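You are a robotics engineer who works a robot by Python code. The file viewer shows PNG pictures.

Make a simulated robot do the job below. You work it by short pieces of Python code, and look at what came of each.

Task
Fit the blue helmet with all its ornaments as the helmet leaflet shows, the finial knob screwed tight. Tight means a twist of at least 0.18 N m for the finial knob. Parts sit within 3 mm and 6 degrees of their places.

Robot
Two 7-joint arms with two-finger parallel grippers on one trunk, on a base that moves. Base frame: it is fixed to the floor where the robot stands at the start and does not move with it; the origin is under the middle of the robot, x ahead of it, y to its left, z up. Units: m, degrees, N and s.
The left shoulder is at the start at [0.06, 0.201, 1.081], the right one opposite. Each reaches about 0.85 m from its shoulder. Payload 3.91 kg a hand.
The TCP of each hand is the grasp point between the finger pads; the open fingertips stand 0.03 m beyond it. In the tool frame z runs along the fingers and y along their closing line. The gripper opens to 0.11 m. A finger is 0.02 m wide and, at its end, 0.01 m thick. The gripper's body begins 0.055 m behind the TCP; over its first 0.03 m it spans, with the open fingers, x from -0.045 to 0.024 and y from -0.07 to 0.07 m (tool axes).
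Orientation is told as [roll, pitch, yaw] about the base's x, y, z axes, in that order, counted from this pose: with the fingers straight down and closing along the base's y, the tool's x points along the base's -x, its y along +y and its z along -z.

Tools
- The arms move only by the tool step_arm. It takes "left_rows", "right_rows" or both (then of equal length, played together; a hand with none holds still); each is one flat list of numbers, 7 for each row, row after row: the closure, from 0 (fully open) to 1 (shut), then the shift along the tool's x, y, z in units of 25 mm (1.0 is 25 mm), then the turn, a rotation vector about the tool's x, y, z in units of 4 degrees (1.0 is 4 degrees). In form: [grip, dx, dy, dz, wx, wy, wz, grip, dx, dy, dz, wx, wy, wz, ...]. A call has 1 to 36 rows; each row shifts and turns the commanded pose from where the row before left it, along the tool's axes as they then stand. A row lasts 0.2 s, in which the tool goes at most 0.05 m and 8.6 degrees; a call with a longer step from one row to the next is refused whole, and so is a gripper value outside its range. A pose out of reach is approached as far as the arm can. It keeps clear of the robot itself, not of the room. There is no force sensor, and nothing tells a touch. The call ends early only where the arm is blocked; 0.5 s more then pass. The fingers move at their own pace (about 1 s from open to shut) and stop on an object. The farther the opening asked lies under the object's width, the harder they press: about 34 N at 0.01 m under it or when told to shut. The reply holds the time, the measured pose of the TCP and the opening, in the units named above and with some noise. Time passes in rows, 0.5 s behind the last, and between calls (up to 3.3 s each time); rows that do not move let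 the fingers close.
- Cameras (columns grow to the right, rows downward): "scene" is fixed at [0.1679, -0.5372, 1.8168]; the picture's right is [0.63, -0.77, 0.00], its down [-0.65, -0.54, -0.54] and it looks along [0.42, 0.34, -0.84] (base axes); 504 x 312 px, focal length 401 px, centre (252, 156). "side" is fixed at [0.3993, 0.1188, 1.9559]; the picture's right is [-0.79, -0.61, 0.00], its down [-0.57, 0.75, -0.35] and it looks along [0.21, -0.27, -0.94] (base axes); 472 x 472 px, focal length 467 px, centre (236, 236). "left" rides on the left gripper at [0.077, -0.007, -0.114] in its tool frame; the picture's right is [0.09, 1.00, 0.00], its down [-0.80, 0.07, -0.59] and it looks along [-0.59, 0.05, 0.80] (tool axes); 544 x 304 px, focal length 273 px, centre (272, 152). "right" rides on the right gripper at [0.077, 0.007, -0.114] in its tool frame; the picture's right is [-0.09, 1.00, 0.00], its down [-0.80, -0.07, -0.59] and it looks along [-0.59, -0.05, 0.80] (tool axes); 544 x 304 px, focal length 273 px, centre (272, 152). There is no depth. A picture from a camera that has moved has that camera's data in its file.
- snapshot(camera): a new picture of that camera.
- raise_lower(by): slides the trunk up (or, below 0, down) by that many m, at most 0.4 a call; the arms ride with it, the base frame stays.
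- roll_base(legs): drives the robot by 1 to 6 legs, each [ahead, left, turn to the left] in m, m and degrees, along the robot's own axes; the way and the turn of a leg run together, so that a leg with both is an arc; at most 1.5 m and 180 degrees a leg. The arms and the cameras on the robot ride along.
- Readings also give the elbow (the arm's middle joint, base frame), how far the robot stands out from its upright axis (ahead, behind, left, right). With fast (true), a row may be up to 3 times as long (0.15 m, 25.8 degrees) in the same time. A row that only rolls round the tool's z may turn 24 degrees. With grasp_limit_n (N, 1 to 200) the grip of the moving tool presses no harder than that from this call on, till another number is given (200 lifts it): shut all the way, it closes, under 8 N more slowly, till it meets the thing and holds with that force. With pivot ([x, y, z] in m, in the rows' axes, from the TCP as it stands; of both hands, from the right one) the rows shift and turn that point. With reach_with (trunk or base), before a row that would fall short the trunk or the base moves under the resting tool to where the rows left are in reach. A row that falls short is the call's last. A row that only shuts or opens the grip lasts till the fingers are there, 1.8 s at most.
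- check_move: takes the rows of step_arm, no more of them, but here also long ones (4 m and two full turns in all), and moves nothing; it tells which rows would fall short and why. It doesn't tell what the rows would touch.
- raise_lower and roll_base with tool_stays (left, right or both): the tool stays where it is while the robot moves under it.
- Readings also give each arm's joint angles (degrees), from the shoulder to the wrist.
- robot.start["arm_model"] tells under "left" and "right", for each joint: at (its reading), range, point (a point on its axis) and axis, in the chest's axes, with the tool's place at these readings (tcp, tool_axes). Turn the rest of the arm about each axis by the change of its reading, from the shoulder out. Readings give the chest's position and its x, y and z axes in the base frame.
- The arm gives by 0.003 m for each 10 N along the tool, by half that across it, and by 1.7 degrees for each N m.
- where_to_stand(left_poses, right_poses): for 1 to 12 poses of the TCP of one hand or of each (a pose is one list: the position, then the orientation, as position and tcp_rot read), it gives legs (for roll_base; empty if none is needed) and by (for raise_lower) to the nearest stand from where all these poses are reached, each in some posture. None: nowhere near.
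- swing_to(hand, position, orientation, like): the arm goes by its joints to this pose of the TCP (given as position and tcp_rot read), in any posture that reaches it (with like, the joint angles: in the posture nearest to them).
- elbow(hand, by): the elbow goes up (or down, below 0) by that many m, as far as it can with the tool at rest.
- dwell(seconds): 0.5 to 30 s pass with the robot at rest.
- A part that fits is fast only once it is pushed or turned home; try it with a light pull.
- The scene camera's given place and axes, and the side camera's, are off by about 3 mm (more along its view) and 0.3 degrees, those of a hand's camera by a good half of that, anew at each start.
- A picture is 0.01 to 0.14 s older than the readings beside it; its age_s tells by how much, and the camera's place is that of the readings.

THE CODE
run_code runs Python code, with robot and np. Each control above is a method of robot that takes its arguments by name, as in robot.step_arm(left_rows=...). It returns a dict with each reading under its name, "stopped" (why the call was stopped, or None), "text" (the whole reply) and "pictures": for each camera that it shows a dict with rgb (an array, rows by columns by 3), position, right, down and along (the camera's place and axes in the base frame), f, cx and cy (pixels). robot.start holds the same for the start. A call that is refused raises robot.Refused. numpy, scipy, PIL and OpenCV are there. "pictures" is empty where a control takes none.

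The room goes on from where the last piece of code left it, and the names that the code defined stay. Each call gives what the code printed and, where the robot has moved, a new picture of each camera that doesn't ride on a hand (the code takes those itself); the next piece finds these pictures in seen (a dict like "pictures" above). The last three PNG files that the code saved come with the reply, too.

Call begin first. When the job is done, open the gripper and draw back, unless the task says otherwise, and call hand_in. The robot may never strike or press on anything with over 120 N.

Request:
begin()

```text
The code runs in /workdir/runs/start0.
clock: 0.0
left_position: [0.3072, -0.027, 1.2307]
left_tcp_rot: [-0.1, -0.1, 0.0]
left_opening: 0.1103
left_joint angles: [-59.9, 19.4, -8.3, 82.7, -9.6, 94.0, 52.3]
left_elbow: [0.114, 0.2188, 1.4162]
right_position: [0.3174, -0.3558, 1.2449]
right_tcp_rot: [0.1, 0.0, 0.0]
right_opening: 0.1101
right_joint angles: [30.6, -9.0, 21.6, 86.0, -16.7, 98.7, -12.1]
right_elbow: [0.0163, -0.2911, 1.4063]
trunk travel left (down, up): [-0.525, 0.065]
robot x, y, heading: [0.0002, -0.0004, -0.1]
stands out: [0.362, 0.287, 0.296, 0.427]
chest position: [0.0015, -0.0011, 1.0808]
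chest axes: [[1.0, 0.0, -0.0009], [0.0, 1.0, 0.0007], [0.0009, -0.0007, 1.0]]
at 0 s; pictures: scene, side
```

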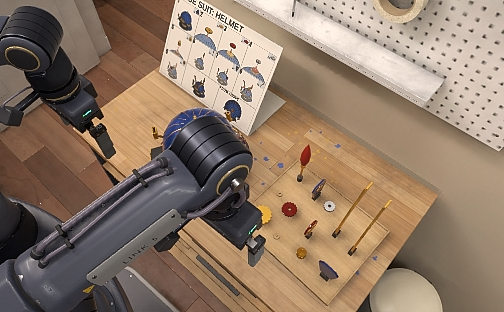

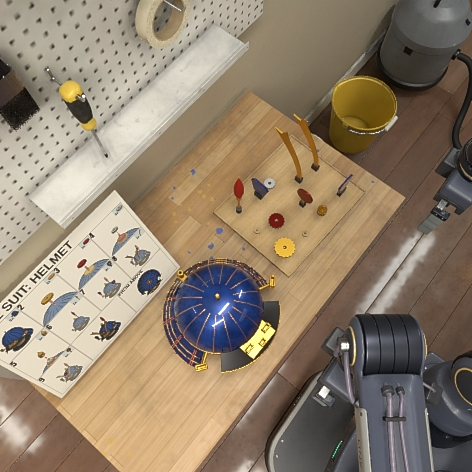

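```python
from PIL import Image
import cv2
def save(p,name,s=2,crop=None):
    im=p['rgb'] if isinstance(p,dict) else p
    im=Image.fromarray(np.asarray(im).astype('uint8'))
    if crop: im=im.crop(crop)
    im=im.resize((int(im.width*s),int(im.height*s)),Image.LANCZOS); im.save(name)
print(robot.start.keys())
print(robot.start['arm_model'])
r=robot.snapshot(camera='left'); L=r['pictures']['left']; print(r['text'])
r=robot.snapshot(camera='right'); R=r['pictures']['right']
print({k:v for k,v in R.items() if k!='rgb'})
save(L,'l.png');save(R,'r.png')
save(robot.start['pictures']['side'],'s.png',3)
```

```text
dict_keys(['stopped', 'text', 'clock', 'left_position', 'left_tcp_rot', 'left_opening', 'left_joint angles', 'left_elbow', 'right_position', 'right_tcp_rot', 'right_opening', 'right_joint angles', 'right_elbow', 'trunk travel left (down, up)', 'robot x, y, heading', 'stands out', 'chest position', 'chest axes', 'pictures', 'arm_model'])
{'left': {'at': [-59.9, 19.37, -8.35, 82.66, -9.56, 94.0, 52.29], 'range': [[-129.0, 129.0], [-84.0, 118.0], [-147.0, 147.0], [2.0, 152.0], [-164.0, 164.0], [-115.0, 115.0], [-172.0, 172.0]], 'point': [[0.0591, 0.1469, -0.151], [0.059, 0.2022, 0.0001], [0.0758, 0.2078, 0.1], [0.1149, 0.2207, 0.333], [0.1759, 0.1419, 0.34], [0.3053, -0.0255, 0.3551], [0.3054, -0.0256, 0.2851]], 'axis': [[-0.0009, 0.3436, 0.9391], [0.8653, 0.471, -0.1716], [-0.1655, -0.0546, -0.9847], [0.7874, 0.5938, -0.1653], [-0.6101, 0.7892, -0.071], [0.7912, 0.6116, 0.0003], [-0.001, 0.0008, 1.0]], 'slides': [False, False, False, False, False, False, False], 'tcp': [0.3055, -0.0257, 0.1501], 'tool_axes': [[-1.0, 0.0, -0.001], [0.0, 1.0, -0.0008], [0.001, -0.0008, -1.0]]}, 'right': {'at': [30.55, -8.98, 21.57, 86.0, -16.65, 98.68, -12.11], 'range': [[-129.0, 129.0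], [-84.0, 118.0], [-147.0, 147.0], [2.0, 152.0], [-164.0, 164.0], [-115.0, 115.0], [-172.0, 172.0]], 'point': [[0.0591, -0.1455, -0.1508], [0.059, -0.2006, 0.0004], [0.0453, -0.2273, 0.0973], [0.0133, -0.2896, 0.3233], [0.1097, -0.3105, 0.3385], [0.3147, -0.3548, 0.3708], [0.3148, -0.3548, 0.3008]], 'axis': [[0.0009, 0.3422, -0.9396], [0.5081, 0.8092, 0.2952], [-0.1354, -0.2634, 0.9552], [0.1597, 0.9456, 0.2834], [0.966, -0.2088, 0.1524], [0.2113, 0.9774, 0.0002], [0.0015, -0.0001, -1.0]], 'slides': [False, False, False, False, False, False, False], 'tcp': [0.315, -0.3548, 0.1658], 'tool_axes': [[-1.0, 0.0015, -0.0015], [0.0015, 1.0, -0.0001], [0.0015, -0.0001, -1.0]]}}
taken
{'position': array([ 0.2412, -0.351 ,  1.3589]), 'right': array([0.0886, 0.9961, 0.0027]), 'down': array([ 0.8013, -0.0729,  0.5937]), 'along': array([ 0.5917, -0.0504, -0.8047]), 'f': 272.8, 'cx': 272.0, 'cy': 152.0, 'age_s': 0.084}
at 0 s; pictures: l.png, r.png, s.png
```

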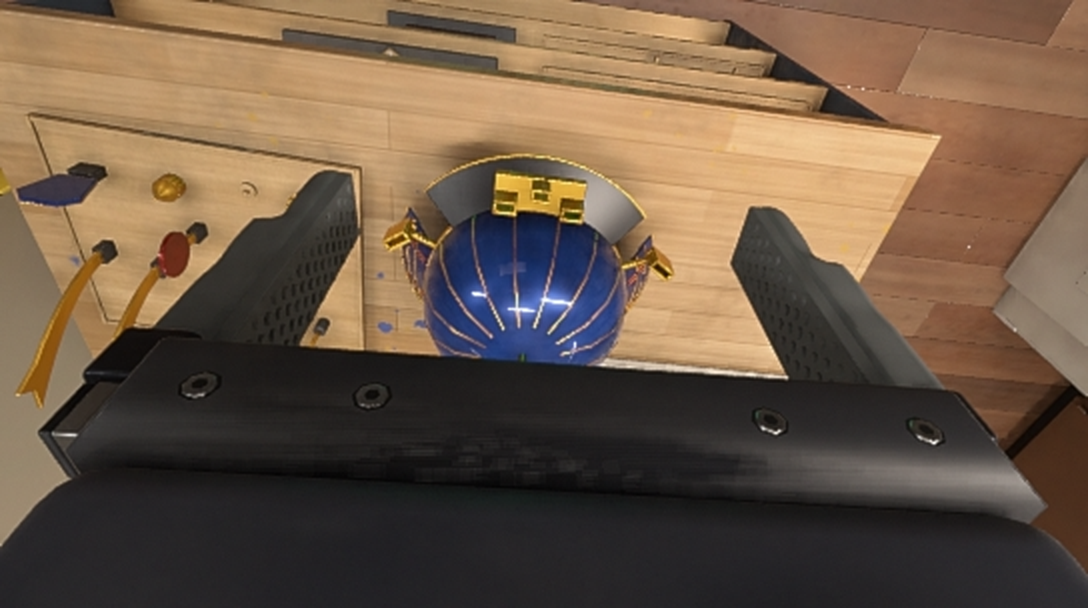

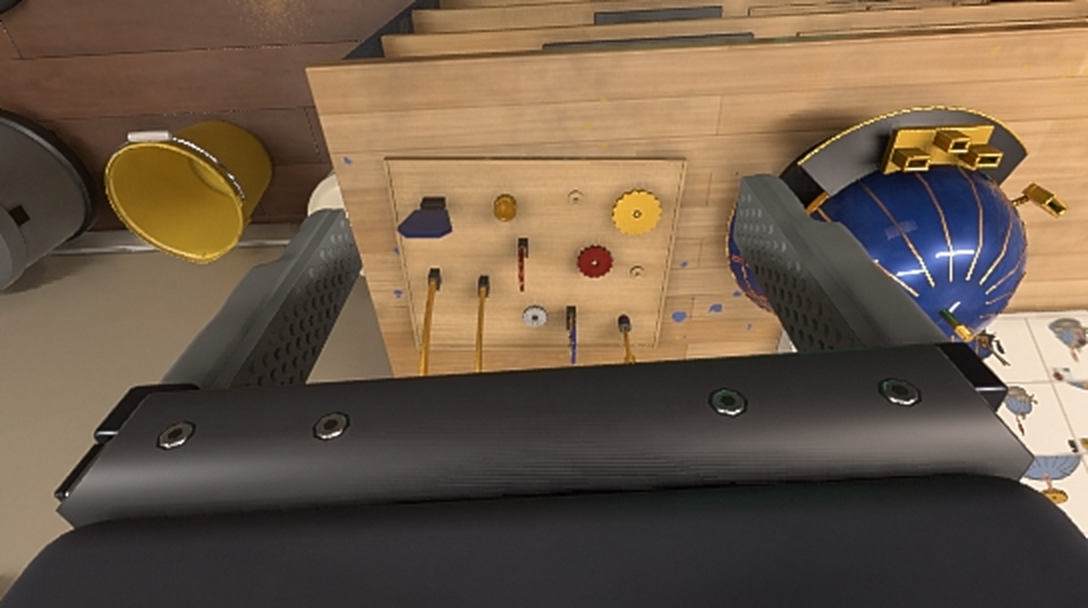

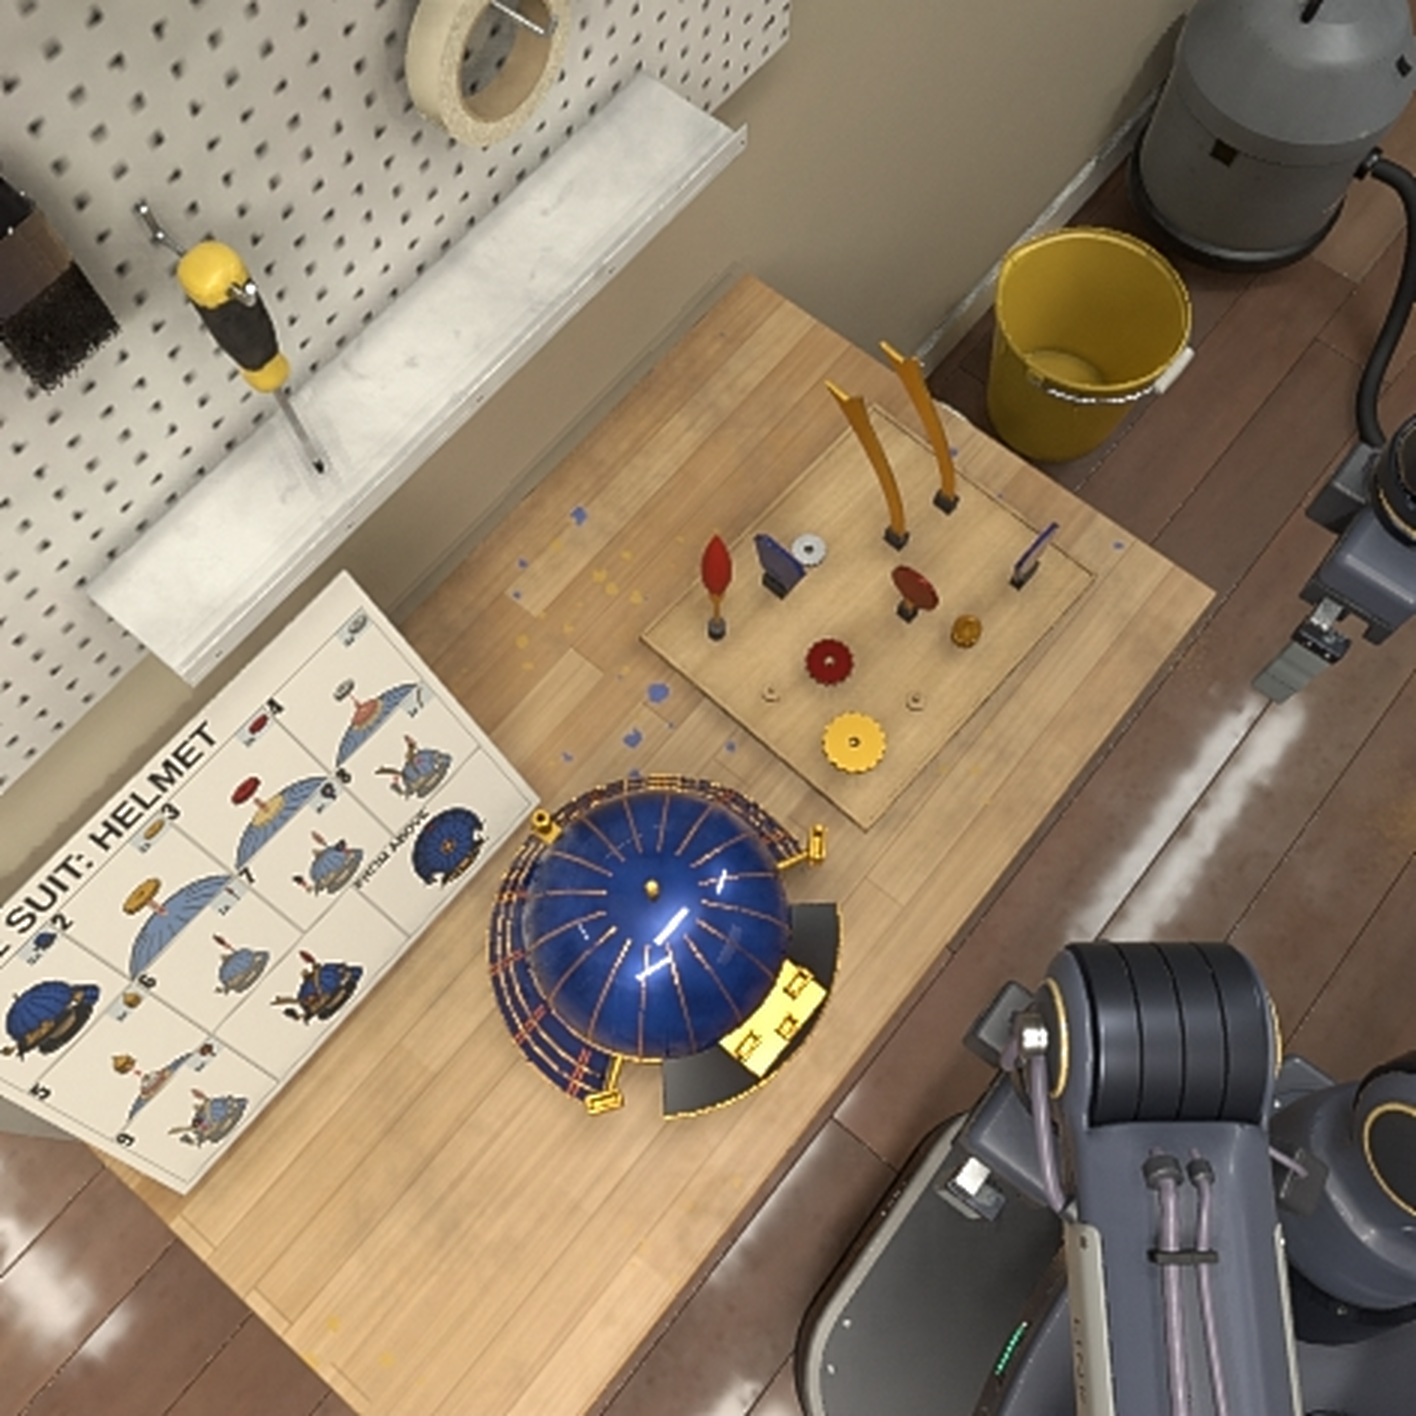

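```python
from scipy.spatial.transform import Rotation as Rot
np.set_printoptions(precision=4,suppress=True,linewidth=150)
R0=np.diag([-1.,1,-1])
def rpy2R(rpy): return Rot.from_euler('xyz',rpy,degrees=True).as_matrix()@R0
def R2rpy(Rm): return Rot.from_matrix(Rm@R0.T).as_euler('xyz',degrees=True)
def axes(p):
    M=np.array([p['right'],p['down'],p['along']],float).T
    U,S,Vt=np.linalg.svd(M); return U@Vt
def ray(p,u,v):
    d=axes(p)@np.array([(u-p['cx'])/p['f'],(v-p['cy'])/p['f'],1.]); return np.array(p['position'],float),d/np.linalg.norm(d)
def proj(p,X):
    c=(np.asarray(X)-p['position'])@axes(p)
    return np.stack([p['cx']+p['f']*c[...,0]/c[...,2],p['cy']+p['f']*c[...,1]/c[...,2]],-1)
def tri(*obs):
    A=np.zeros((3,3));b=np.zeros(3)
    for p,u,v in obs:
        o,d=ray(p,u,v);M=np.eye(3)-np.outer(d,d);A+=M;b+=M@o
    X=np.linalg.solve(A,b)
    return X,[np.round(proj(p,X)-[u,v],1) for p,u,v in obs]
def onz(p,u,v,z):
    o,d=ray(p,u,v); return o+d*(z-o[2])/d[2]
SC=robot.start['pictures']['scene'];SD=robot.start['pictures']['side']
print({k:v for k,v in SC.items() if k!='rgb'},{k:v for k,v in SD.items() if k!='rgb'})
print('bench corner',tri((SD,1214/3,594/3),(R,307/2,68/2)))
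print('bench far corner',tri((SD,751/3,276/3),(SC,438,194)))
print('yellow',tri((SD,853/3,742/3),(R,637/2,213/2)))
print('red',tri((SD,829/3,661/3),(R,595/2,261/2),(SC,289.5,209)))
print('white',tri((SD,808/3,549/3),(R,535/2,316/2),(SC,329.5,206.5)))
print('leaf top right',tri((SD,345/3,571/3),(SC,283,48)))
print('leaf bot right',tri((SD,546/3,802/3),(SC,248,135)))
print('leaf bot left',tri((SD,186/3,1194/3),(SC,160,72)))
print('post top',tri((SD,651/3,886/3),(R,964/2,333/2)))
print('shelf corner',tri((SD,745/3,130/3),(SC,443,80)))
save(SC,'sc.png',3)
```

```text
{'position': array([ 0.1679, -0.5372,  1.8168]), 'right': array([ 0.6348, -0.7727,  0.    ]), 'down': array([-0.6512, -0.535 , -0.5383]), 'along': array([ 0.4159,  0.3417, -0.8428]), 'f': 400.9, 'cx': 252.0, 'cy': 156.0, 'age_s': 0.078} {'position': array([0.3993, 0.1188, 1.9559]), 'right': array([-0.7949, -0.6067,  0.    ]), 'down': array([-0.5694,  0.746 , -0.3453]), 'along': array([ 0.2095, -0.2745, -0.9385]), 'f': 467.0, 'cx': 236.0, 'cy': 236.0, 'age_s': 0.077}
bench corner (array([ 0.3575, -0.6046,  0.7654]), [array([-0. ,  0.6]), array([-0.5,  0.6])])
bench far corner (array([ 0.9053, -0.6129,  0.7959]), [array([-0.4, -1. ]), array([-1. ,  0.6])])
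yellow (array([ 0.5366, -0.2703,  0.7978]), [array([0.1, 0.7]), array([-0.5,  0.7])])
red (array([ 0.5978, -0.3184,  0.8004]), [array([-0. ,  0.6]), array([0.4, 1.5]), array([0. , 1.2])])
white (array([ 0.6787, -0.3992,  0.7944]), [array([0. , 0.7]), array([0.4, 1.2]), array([0.3, 1. ])])
leaf top right (array([ 0.8692, -0.0709,  1.0531]), [array([0.1, 0.1]), array([ 0.1, -0.1])])
leaf bot right (array([ 0.7171, -0.0671,  0.8036]), [array([-0.5, -0.9]), array([-0.7,  0.4])])
leaf bot left (array([0.7392, 0.3503, 0.7904]), [array([-0.1, -0.2]), array([-0.1,  0.1])])
post top (array([ 0.5609, -0.0293,  1.0101]), [array([0.3, 0.9]), array([-0.8,  0.9])])
shelf corner (array([ 0.8213, -0.4661,  1.2103]), [array([ -2.8, -13.7]), array([-12.3,   7.9])])
at 0 s; pictures: sc.png
```

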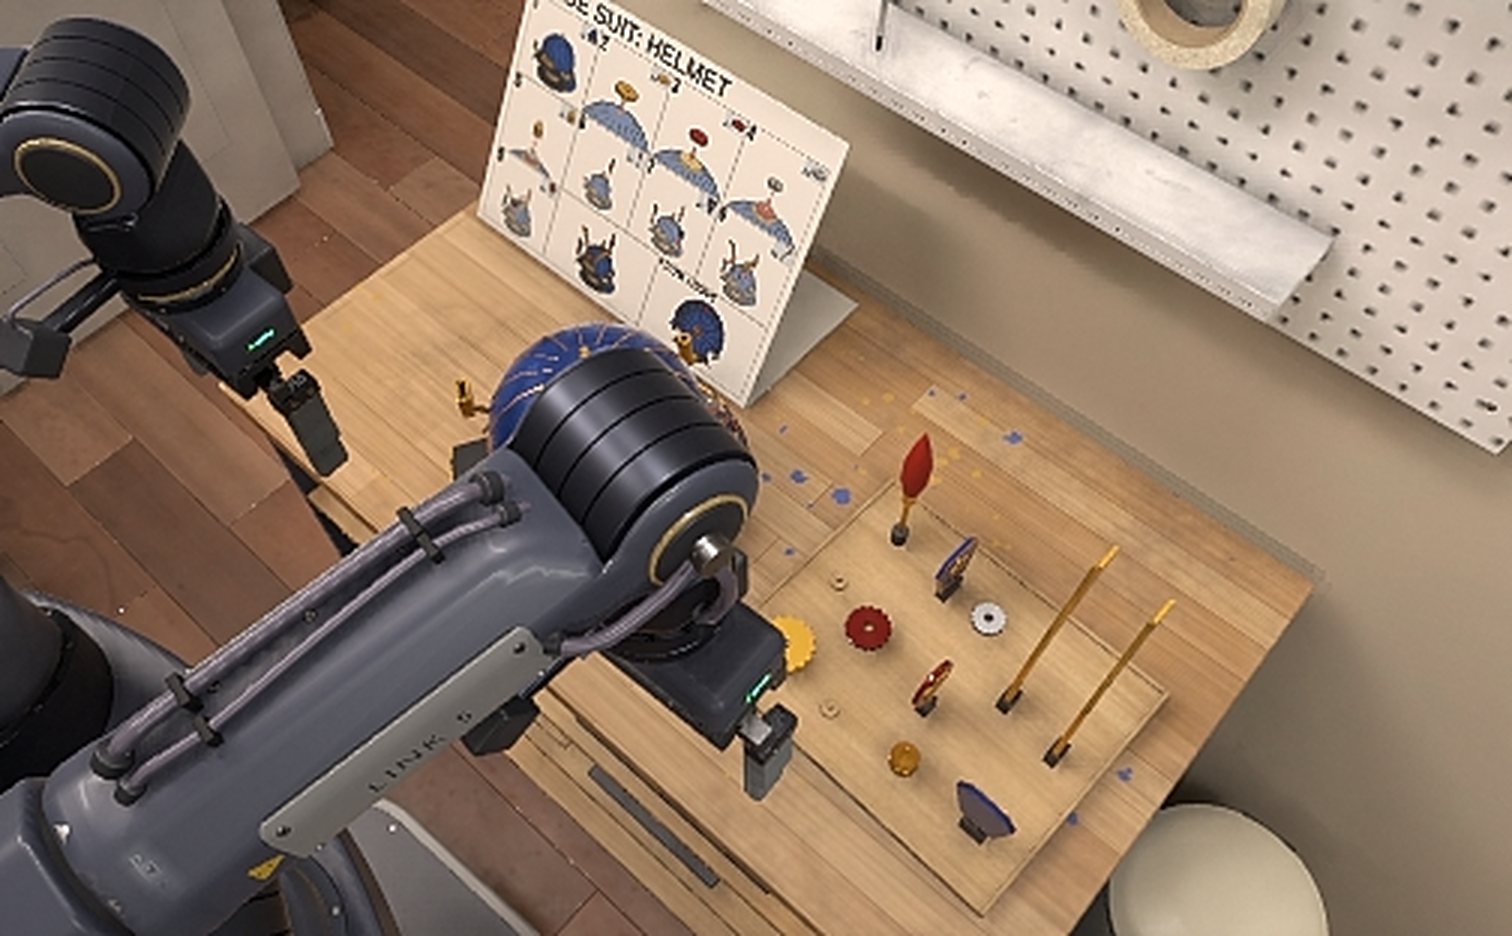

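```python
state={'r':robot.start}
grip={'left':0.,'right':0.}
def upd(r):
    if 'left_position' in r: state['r']=r
    return r
def pose(h):
    r=state['r']; return np.array(r[h+'_position'],float),rpy2R(r[h+'_tcp_rot'])
def mkrows(p0,Ra,p1,Rb,g,step=0.03,astep=6.,n=None):
    rv=Rot.from_matrix(Ra.T@Rb).as_rotvec(degrees=True)
    if n is None: n=int(max(1,np.ceil(np.linalg.norm(p1-p0)/step),np.ceil(np.linalg.norm(rv)/astep)))
    rows=[];Rc=Ra
    dR=Rot.from_rotvec(rv/n,degrees=True).as_matrix()
    for i in range(n):
        d=Rc.T@((p1-p0)/n)
        rows.append([g,*(d/0.025),*(rv/n/4)]);Rc=Rc@dR
    return rows
def flat(rows): return [float(x) for r in rows for x in r]
def show(h,r=None):
    r=r or state['r']
    print(h,r[h+'_position'],r[h+'_tcp_rot'],'open',r[h+'_opening'],'J',r[h+'_joint angles'],'elb',r[h+'_elbow'],'stop',r['stopped'],'t',r['clock'])
def play(h,rows,**kw):
    for i in range(0,len(rows),36):
        r=upd(robot.step_arm(**{h+'_rows':flat(rows[i:i+36])},**kw))
        if r['stopped']: print('STOPPED',r['stopped']); break
    return r
def move(h,p,Rm=None,g=None,step=0.03,astep=6.,quiet=False,**kw):
    p0,Ra=pose(h)
    if Rm is None: Rm=Ra
    elif np.shape(Rm)==(3,): Rm=rpy2R(Rm)
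    if g is not None: grip[h]=g
    r=play(h,mkrows(p0,Ra,np.array(p,float),Rm,grip[h],step,astep),**kw)
    if not quiet: show(h)
    return r
def check(h,*way):
    p0,Ra=pose(h);rows=[]
    for p,Rm in way:
        if np.shape(Rm)==(3,): Rm=rpy2R(Rm)
        p=np.array(p,float)
        rows+=mkrows(p0,Ra,p,Rm,grip[h],0.06,15);p0,Ra=p,Rm
    r=robot.check_move(**{h+'_rows':flat(rows)}); print(r['text']); return r
def snap(c): return robot.snapshot(camera=c)['pictures'][c]
def saveflip(p,name,s=2,crop=None):
    im=Image.fromarray(np.asarray(p['rgb']).astype('uint8'))
    if crop: im=im.crop(crop)
    im.resize((int(im.width*s),int(im.height*s)),Image.LANCZOS).rotate(180).save(name)
check('left',([0.40,0.17,1.23],[0,-20,0]),([0.60,0.17,1.12],[0,-30,0]))
```

```text
every row is in reach
at 0 s; pictures: scene, side
```

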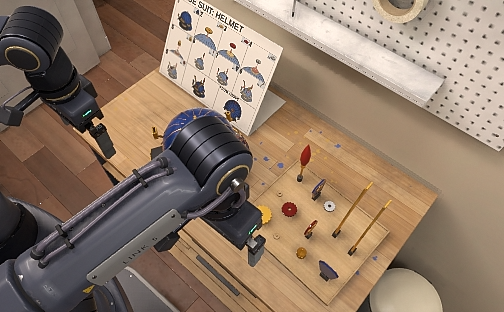

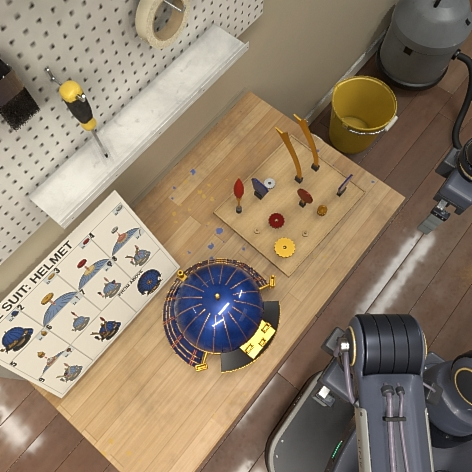

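```python
move('left',[0.40,0.17,1.23],[0,-20,0]);move('left',[0.62,0.17,1.10],[0,-30,0])
L=snap('left');saveflip(L,'l.png',3)
```

```text
left [0.3977, 0.1707, 1.2271] [0.0, -19.8, 0.2] open 0.1103 J [-46.2, -1.1, -17.4, 96.4, -27.7, 77.1, 29.9] elb [0.058, 0.3231, 1.3982] stop None t 2.8
left [0.6222, 0.1704, 1.1018] [0.2, -29.9, -0.4] open 0.1103 J [-26.3, 33.2, -22.1, 79.4, -15.9, 42.8, 13.9] elb [0.2258, 0.2218, 1.3729] stop None t 5.1
at 5 s; pictures: scene, side, l.png
```

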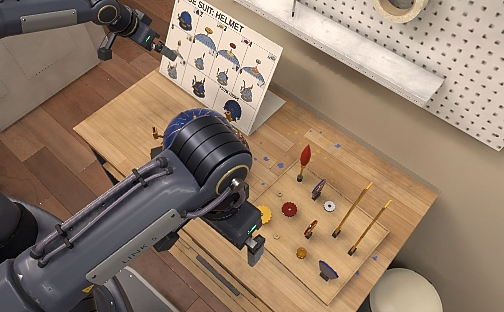

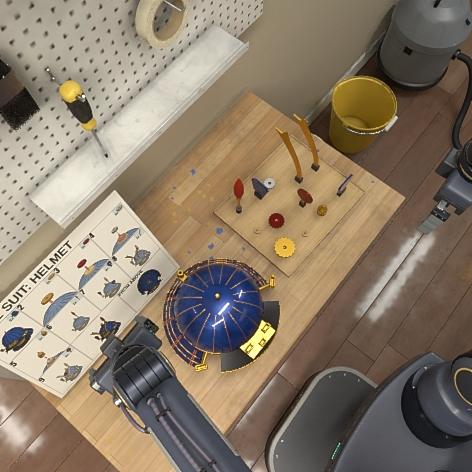

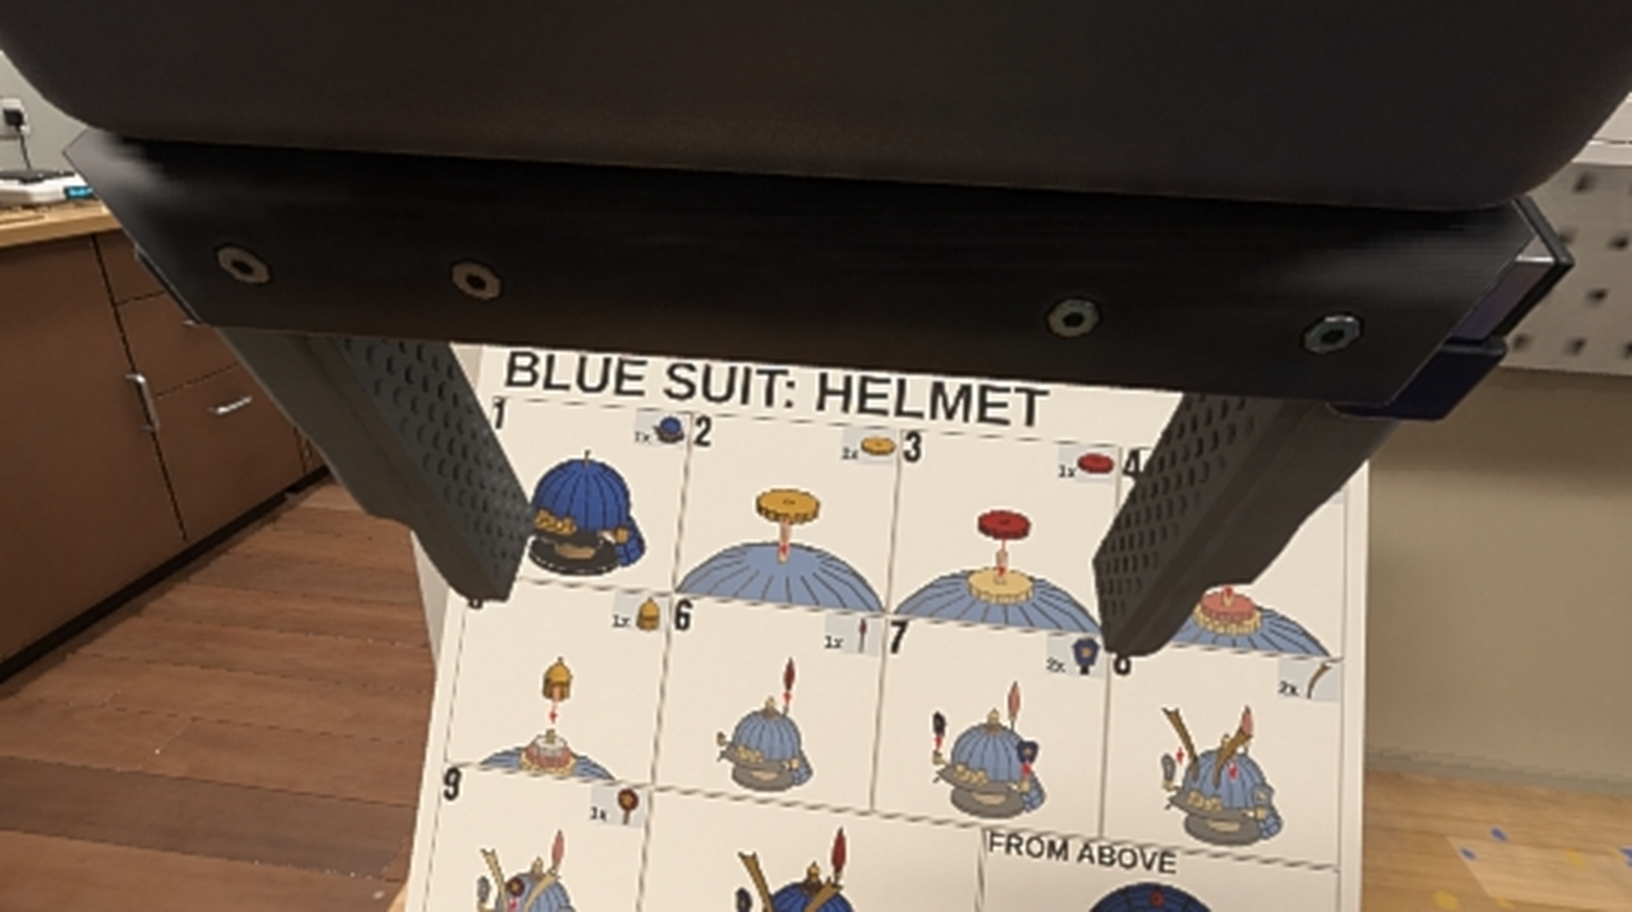

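```python
move('left',[0.69,0.21,0.96],[0,-28,0])
L1=snap('left');saveflip(L1,'l1.png',4,(70,0,480,200))
move('left',[0.69,0.19,0.93],[0,-20,-30])
L2=snap('left');saveflip(L2,'l2.png',4,(70,0,480,200))
```

```text
left [0.6894, 0.2084, 0.9591] [0.1, -28.4, 0.2] open 0.1103 J [-10.9, 51.6, -17.2, 69.7, -11.4, 32.0, 6.8] elb [0.3201, 0.2274, 1.2966] stop None t 7.0
left [0.69, 0.1889, 0.9323] [-0.5, -19.9, -30.1] open 0.1103 J [0.8, 57.4, 0.0, 57.5, -11.7, 48.3, -27.4] elb [0.3466, 0.2666, 1.2514] stop None t 8.7
at 9 s; pictures: scene, side, l1.png, l2.png
```

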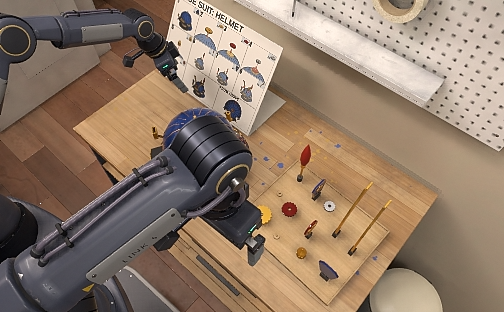

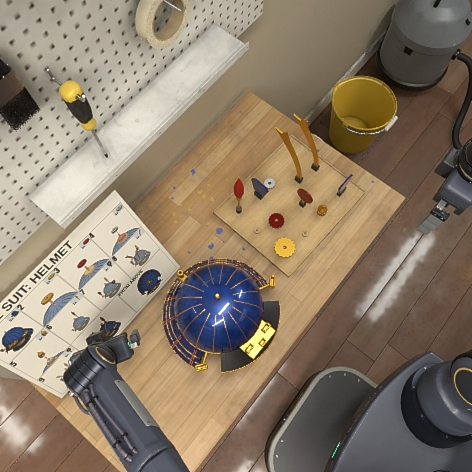

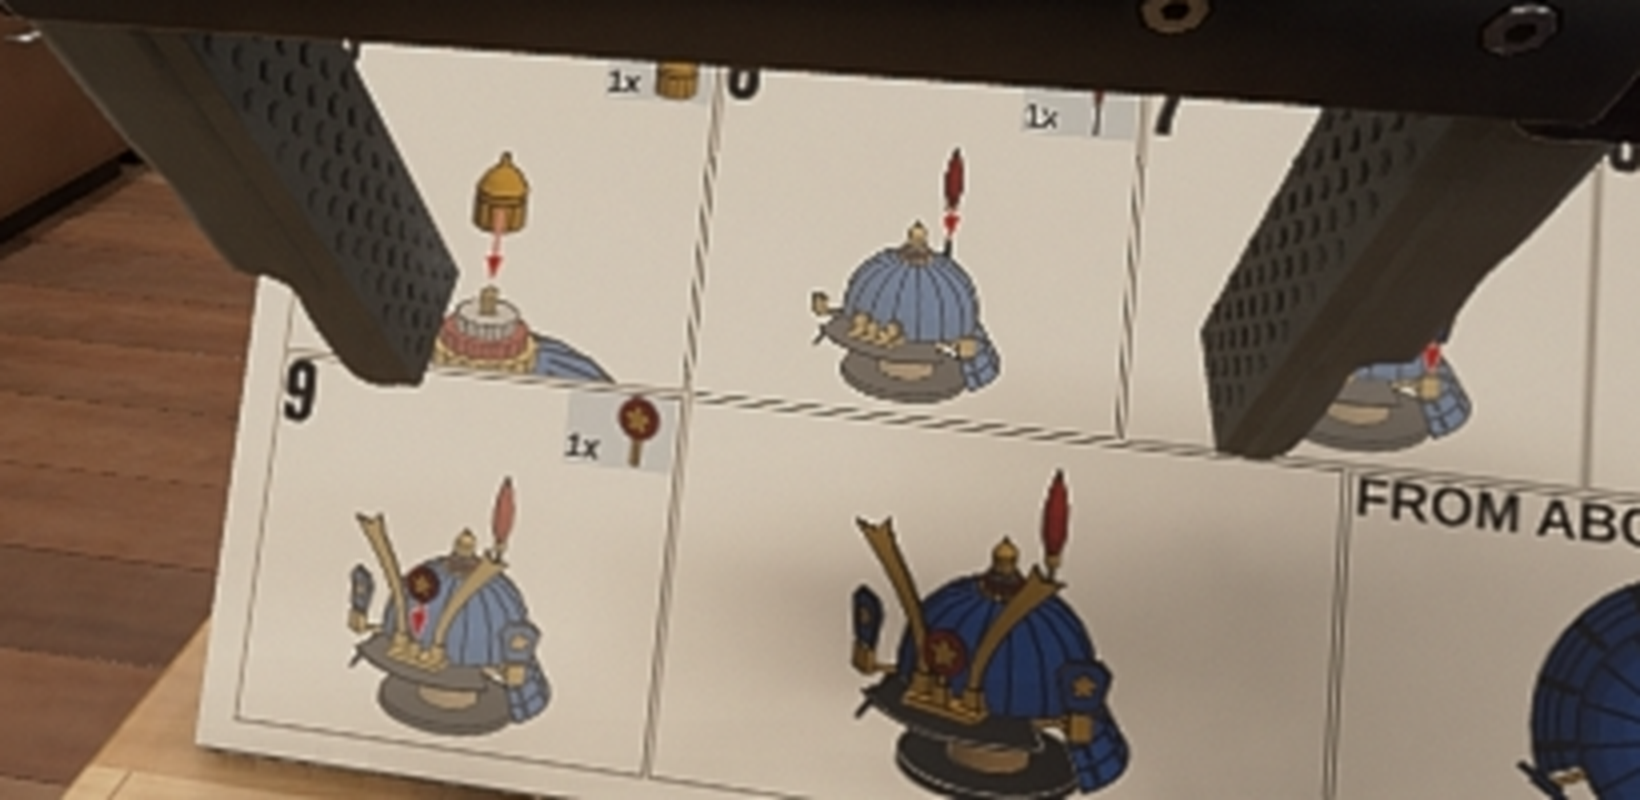

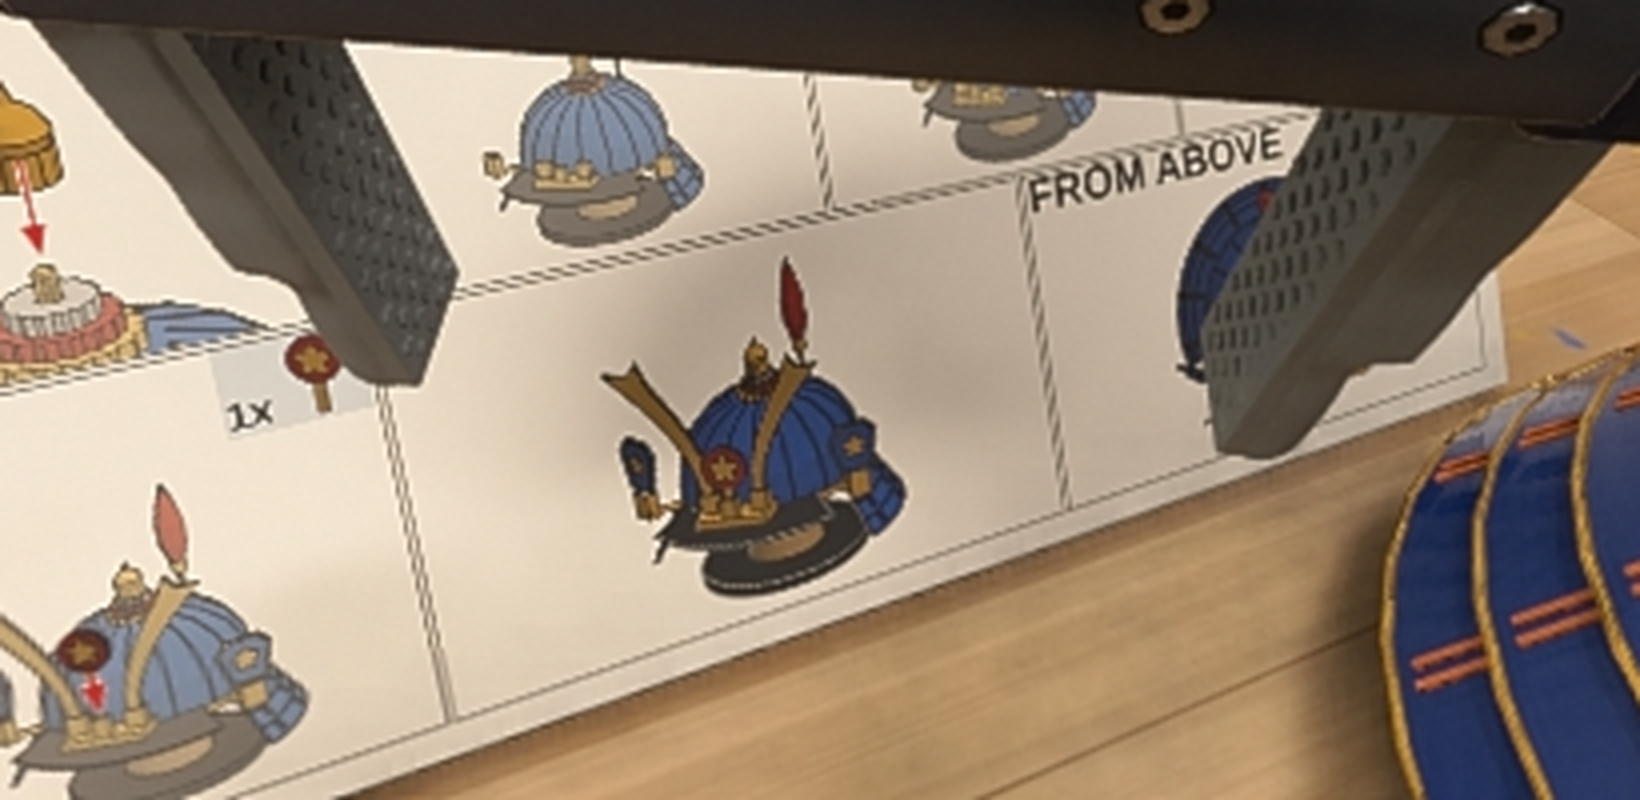

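```python
print('shelf front',tri((SD,746/3,126/3),(SC,1281/3,304/3)))
print('shelf back',tri((SD,648/3,72/3),(SC,1333/3,238/3)))
move('left',[0.69,0.19,1.06],[0,-20,-15])
move('left',[0.74,0.06,1.05],[0,-18,-10])
L3=snap('left');saveflip(L3,'l3.png',4,(70,0,480,200))
```

```text
shelf front (array([ 0.8175, -0.4723,  1.1756]), [array([-0.2, -0.7]), array([-0.7,  0.5])])
shelf back (array([ 0.9054, -0.4727,  1.1697]), [array([-0.2, -0.6]), array([-0.5,  0.3])])
left [0.6884, 0.1923, 1.0591] [0.3, -20.2, -15.0] open 0.1103 J [-8.0, 48.9, -6.4, 52.1, -12.3, 60.7, -9.6] elb [0.3133, 0.2452, 1.3026] stop None t 10.1
left [0.7381, 0.0576, 1.0506] [-0.2, -18.2, -9.9] open 0.1103 J [-16.7, 78.8, -13.5, 2.5, -7.0, 85.5, 2.2] elb [0.3748, 0.1337, 1.1736] stop None t 11.7
at 12 s; pictures: scene, side, l3.png
```

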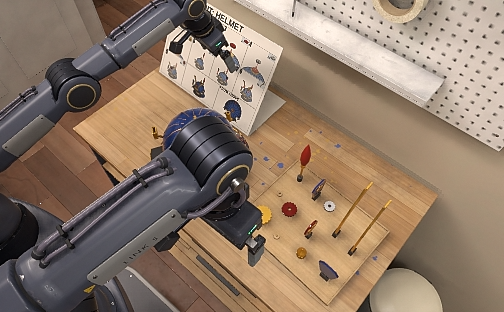

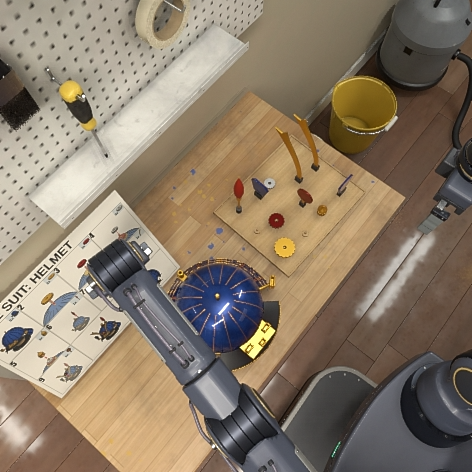

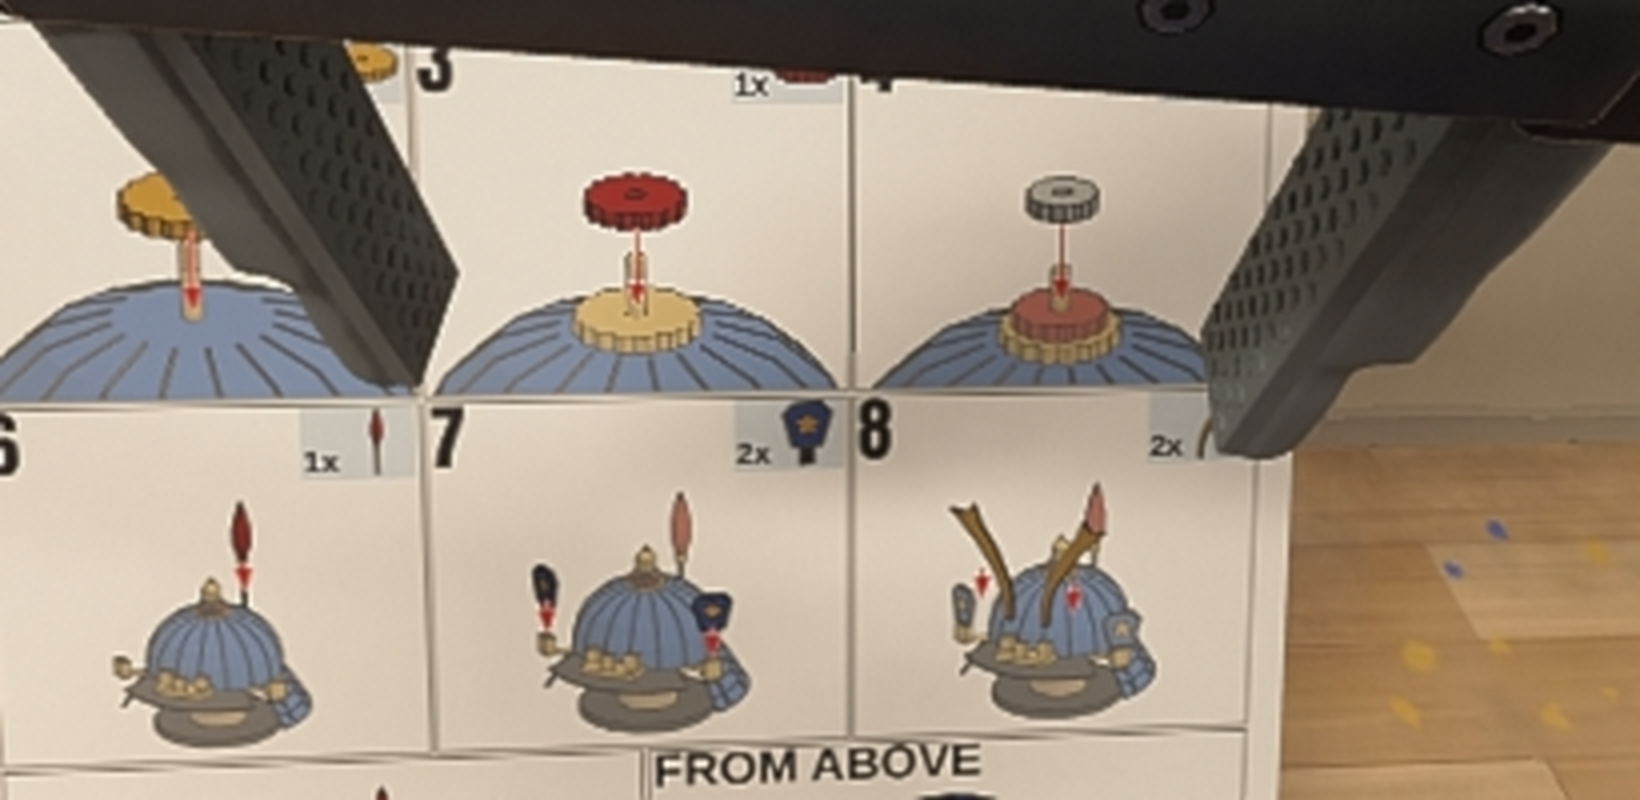

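```python
move('left',[0.68,0.18,1.05],[0,-20,-30])
move('left',[0.68,0.17,0.935],[0,-20,-48])
L4=snap('left');saveflip(L4,'l4.png',5,(130,0,430,200))
```

```text
left [0.683, 0.1791, 1.0507] [-0.3, -19.6, -29.9] open 0.1103 J [-5.7, 49.7, -3.0, 51.2, -9.2, 63.0, -25.8] elb [0.3167, 0.2524, 1.292] stop None t 13.3
left [0.6774, 0.1735, 0.936] [0.0, -20.2, -48.2] open 0.1103 J [2.2, 57.5, 3.4, 56.7, -9.3, 52.6, -46.4] elb [0.3448, 0.2754, 1.2467] stop None t 14.8
at 15 s; pictures: scene, side, l4.png
```

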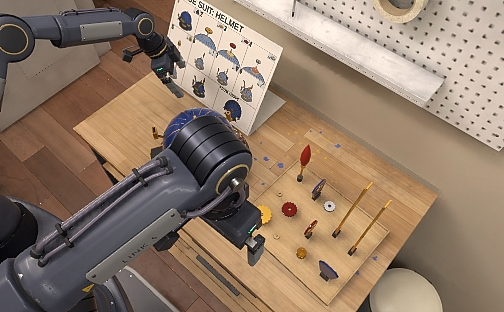

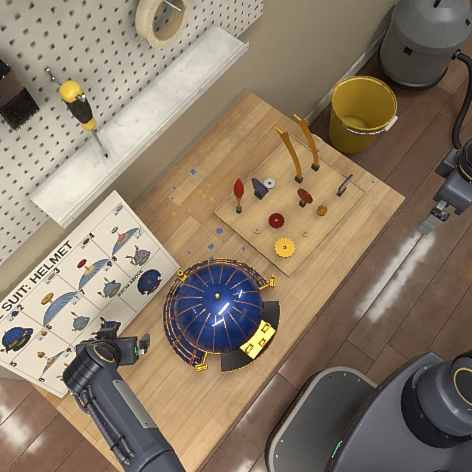

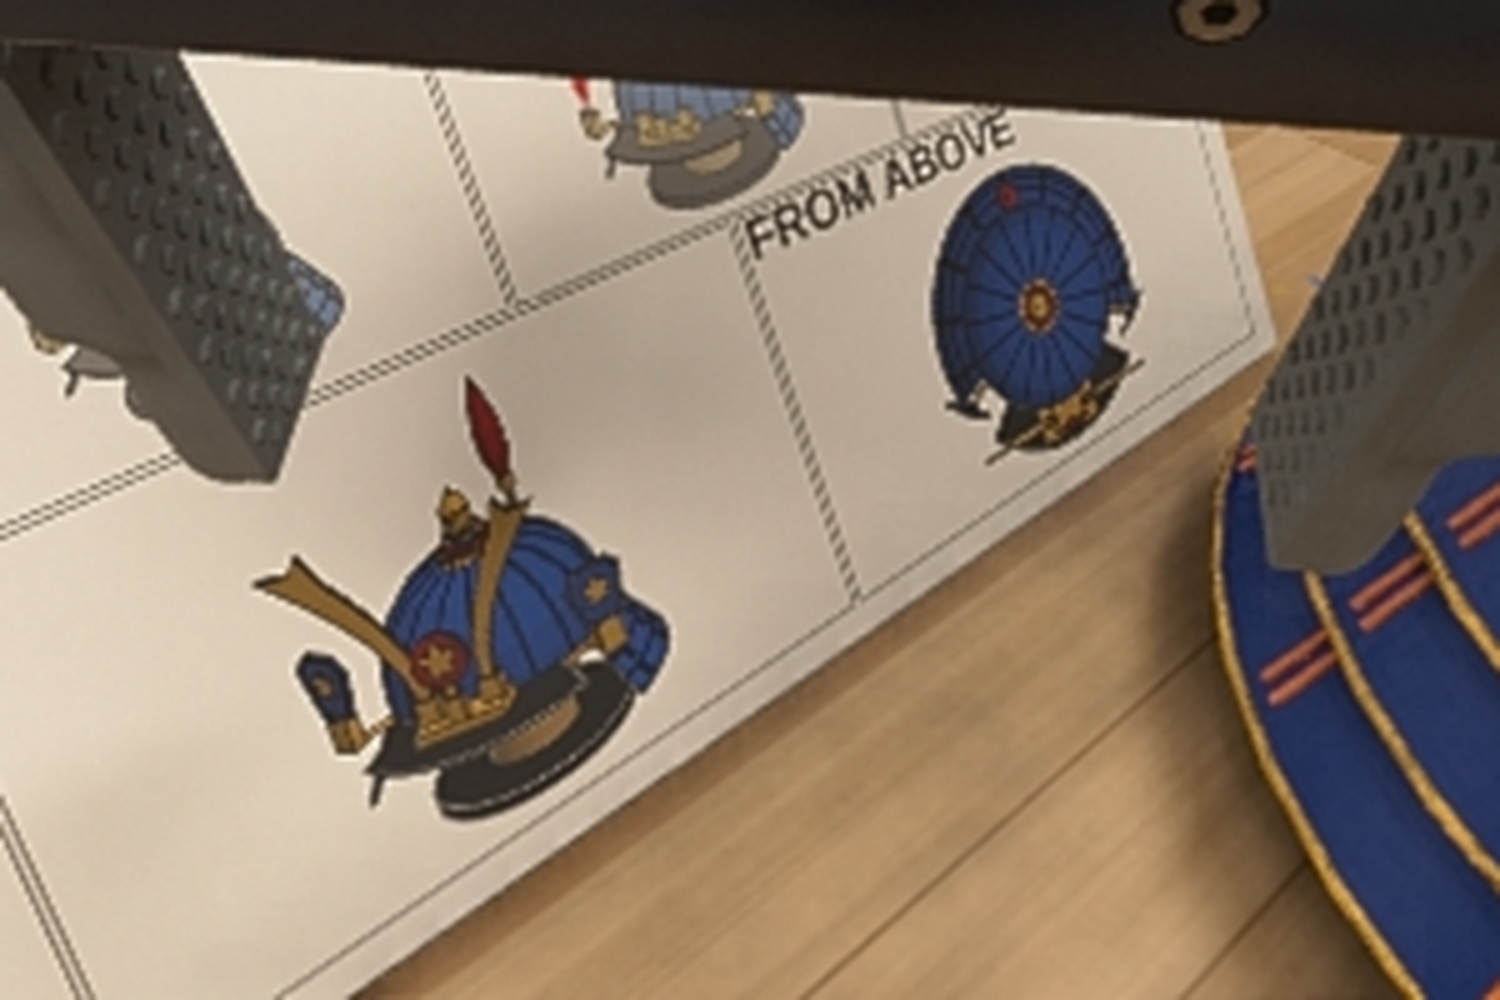

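```python
move('left',[0.62,0.22,1.02],[0,-20,-70])
move('left',[0.56,0.14,1.04],[0,-15,-90])
for i in range(4):
    r=upd(robot.dwell(seconds=0.5));show('left')
for i in range(4):
    r=robot.snapshot(camera='left');p=r['pictures']['left'];print(p['position'],p['along'],p['right'],list(r.keys()))
H1=snap('left');saveflip(H1,'h1.png',3)
```

```text
left [0.6228, 0.2183, 1.0193] [-0.1, -19.9, -69.6] open 0.1103 J [8.8, 45.4, 10.8, 61.2, -9.5, 67.3, -69.4] elb [0.2989, 0.3154, 1.2946] stop None t 16.2
left [0.5608, 0.1386, 1.0386] [0.3, -14.9, -90.3] open 0.1103 J [0.9, 39.8, 13.7, 73.0, -14.9, 69.3, -75.1] elb [0.278, 0.2973, 1.3237] stop None t 17.5
left [0.5608, 0.1389, 1.0383] [0.2, -14.9, -90.3] open 0.1103 J [0.9, 39.9, 13.7, 73.0, -14.9, 69.3, -75.1] elb [0.2776, 0.2924, 1.326] stop None t 18.0
left [0.5609, 0.139, 1.0383] [0.2, -14.9, -90.3] open 0.1103 J [0.9, 39.9, 13.7, 73.0, -14.9, 69.3, -75.1] elb [0.2776, 0.2924, 1.326] stop None t 18.5
left [0.5609, 0.139, 1.0383] [0.3, -14.9, -90.3] open 0.1103 J [0.9, 39.9, 13.7, 73.0, -14.9, 69.3, -75.1] elb [0.2776, 0.2924, 1.326] stop None t 19.0
left [0.5609, 0.139, 1.0383] [0.3, -14.9, -90.3] open 0.1103 J [0.9, 39.9, 13.7, 73.0, -14.9, 69.3, -75.1] elb [0.2776, 0.2924, 1.326] stop None t 19.5
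[0.5552 0.2428 1.1282] [ 0.0512 -0.7782 -0.626 ] [ 0.9964  0.0817 -0.0202] ['stopped', 'text', 'taken', 'pictures']
[0.5552 0.2428 1.1282] [ 0.0512 -0.7782 -0.626 ] [ 0.9964  0.0817 -0.0202] ['stopped', 'text', 'taken', 'pictures']
[0.5552 0.2428 1.1282] [ 0.0512 -0.7782 -0.626 ] [ 0.9964  0.0817 -0.0202] ['stopped', 'text', 'taken', 'pictures']
[0.5552 0.2428 1.1282] [ 0.0512 -0.7782 -0.626 ] [ 0.9964  0.0817 -0.0202] ['stopped', 'text', 'taken', 'pictures']
at 20 s; pictures: scene, side, h1.png
```

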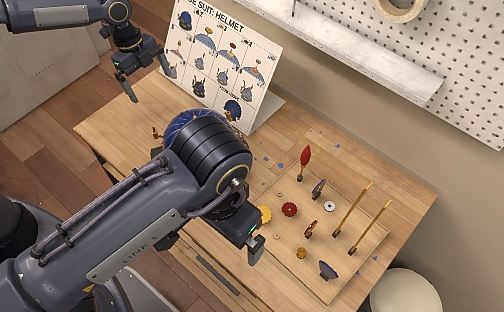

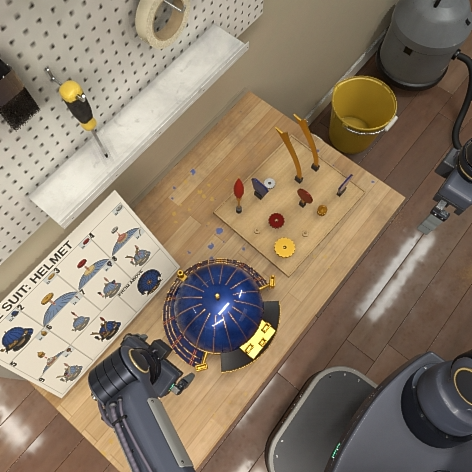

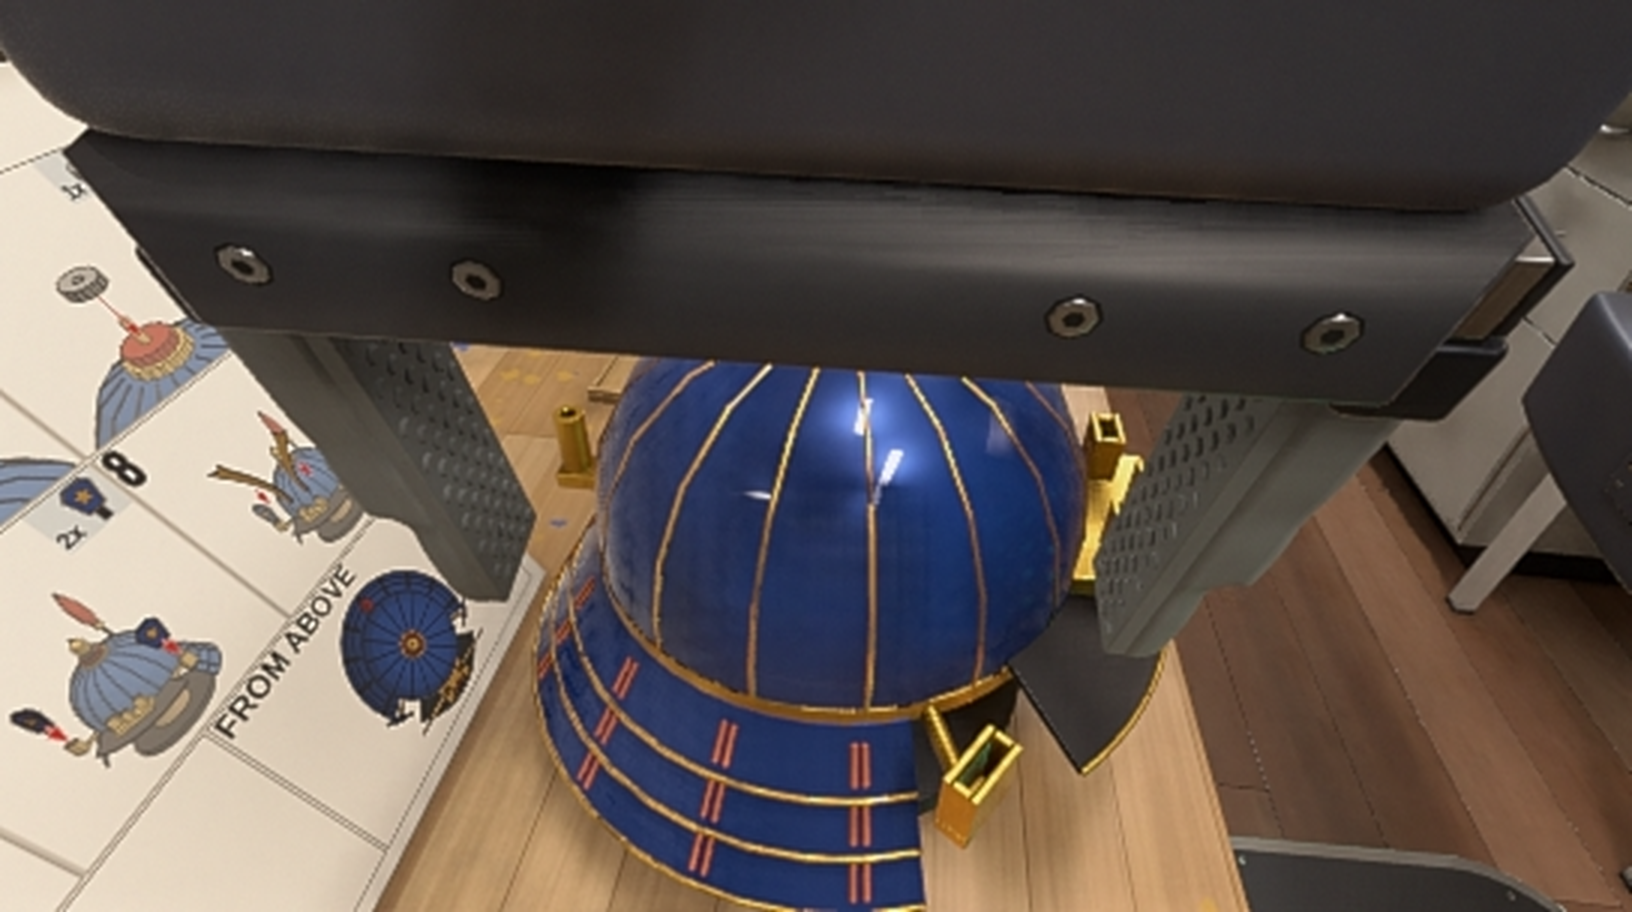

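```python
print('horn tips',tri((SD,884/3,344/3),(SC,1173/3,601/3)),tri((SD,828/3,383/3),(SC,1117/3,547/3)))
print('plume tip',tri((SD,715/3,534/3),(SC,925/3,433/3)))
move('right',[0.50,-0.39,1.03],[0,-3,0])
T1=snap('right');save(T1,'t1.png',4,(70,0,480,200))
```

```text
horn tips (array([ 0.7036, -0.5228,  0.9574]), [array([-0.2, -0.5]), array([-0.5,  0.3])]) (array([ 0.7189, -0.4637,  0.9563]), [array([-0.2, -0.5]), array([-0.4,  0.3])])
plume tip (array([ 0.7003, -0.2851,  0.9777]), [array([0.1, 0.3]), array([ 0.2, -0.2])])
right [0.4981, -0.3929, 1.0318] [0.1, -2.8, -0.1] open 0.1101 J [28.6, 26.1, 17.5, 81.8, -28.6, 67.7, -3.9] elb [0.1915, -0.3716, 1.3412] stop None t 22.6
at 23 s; pictures: scene, side, t1.png
```

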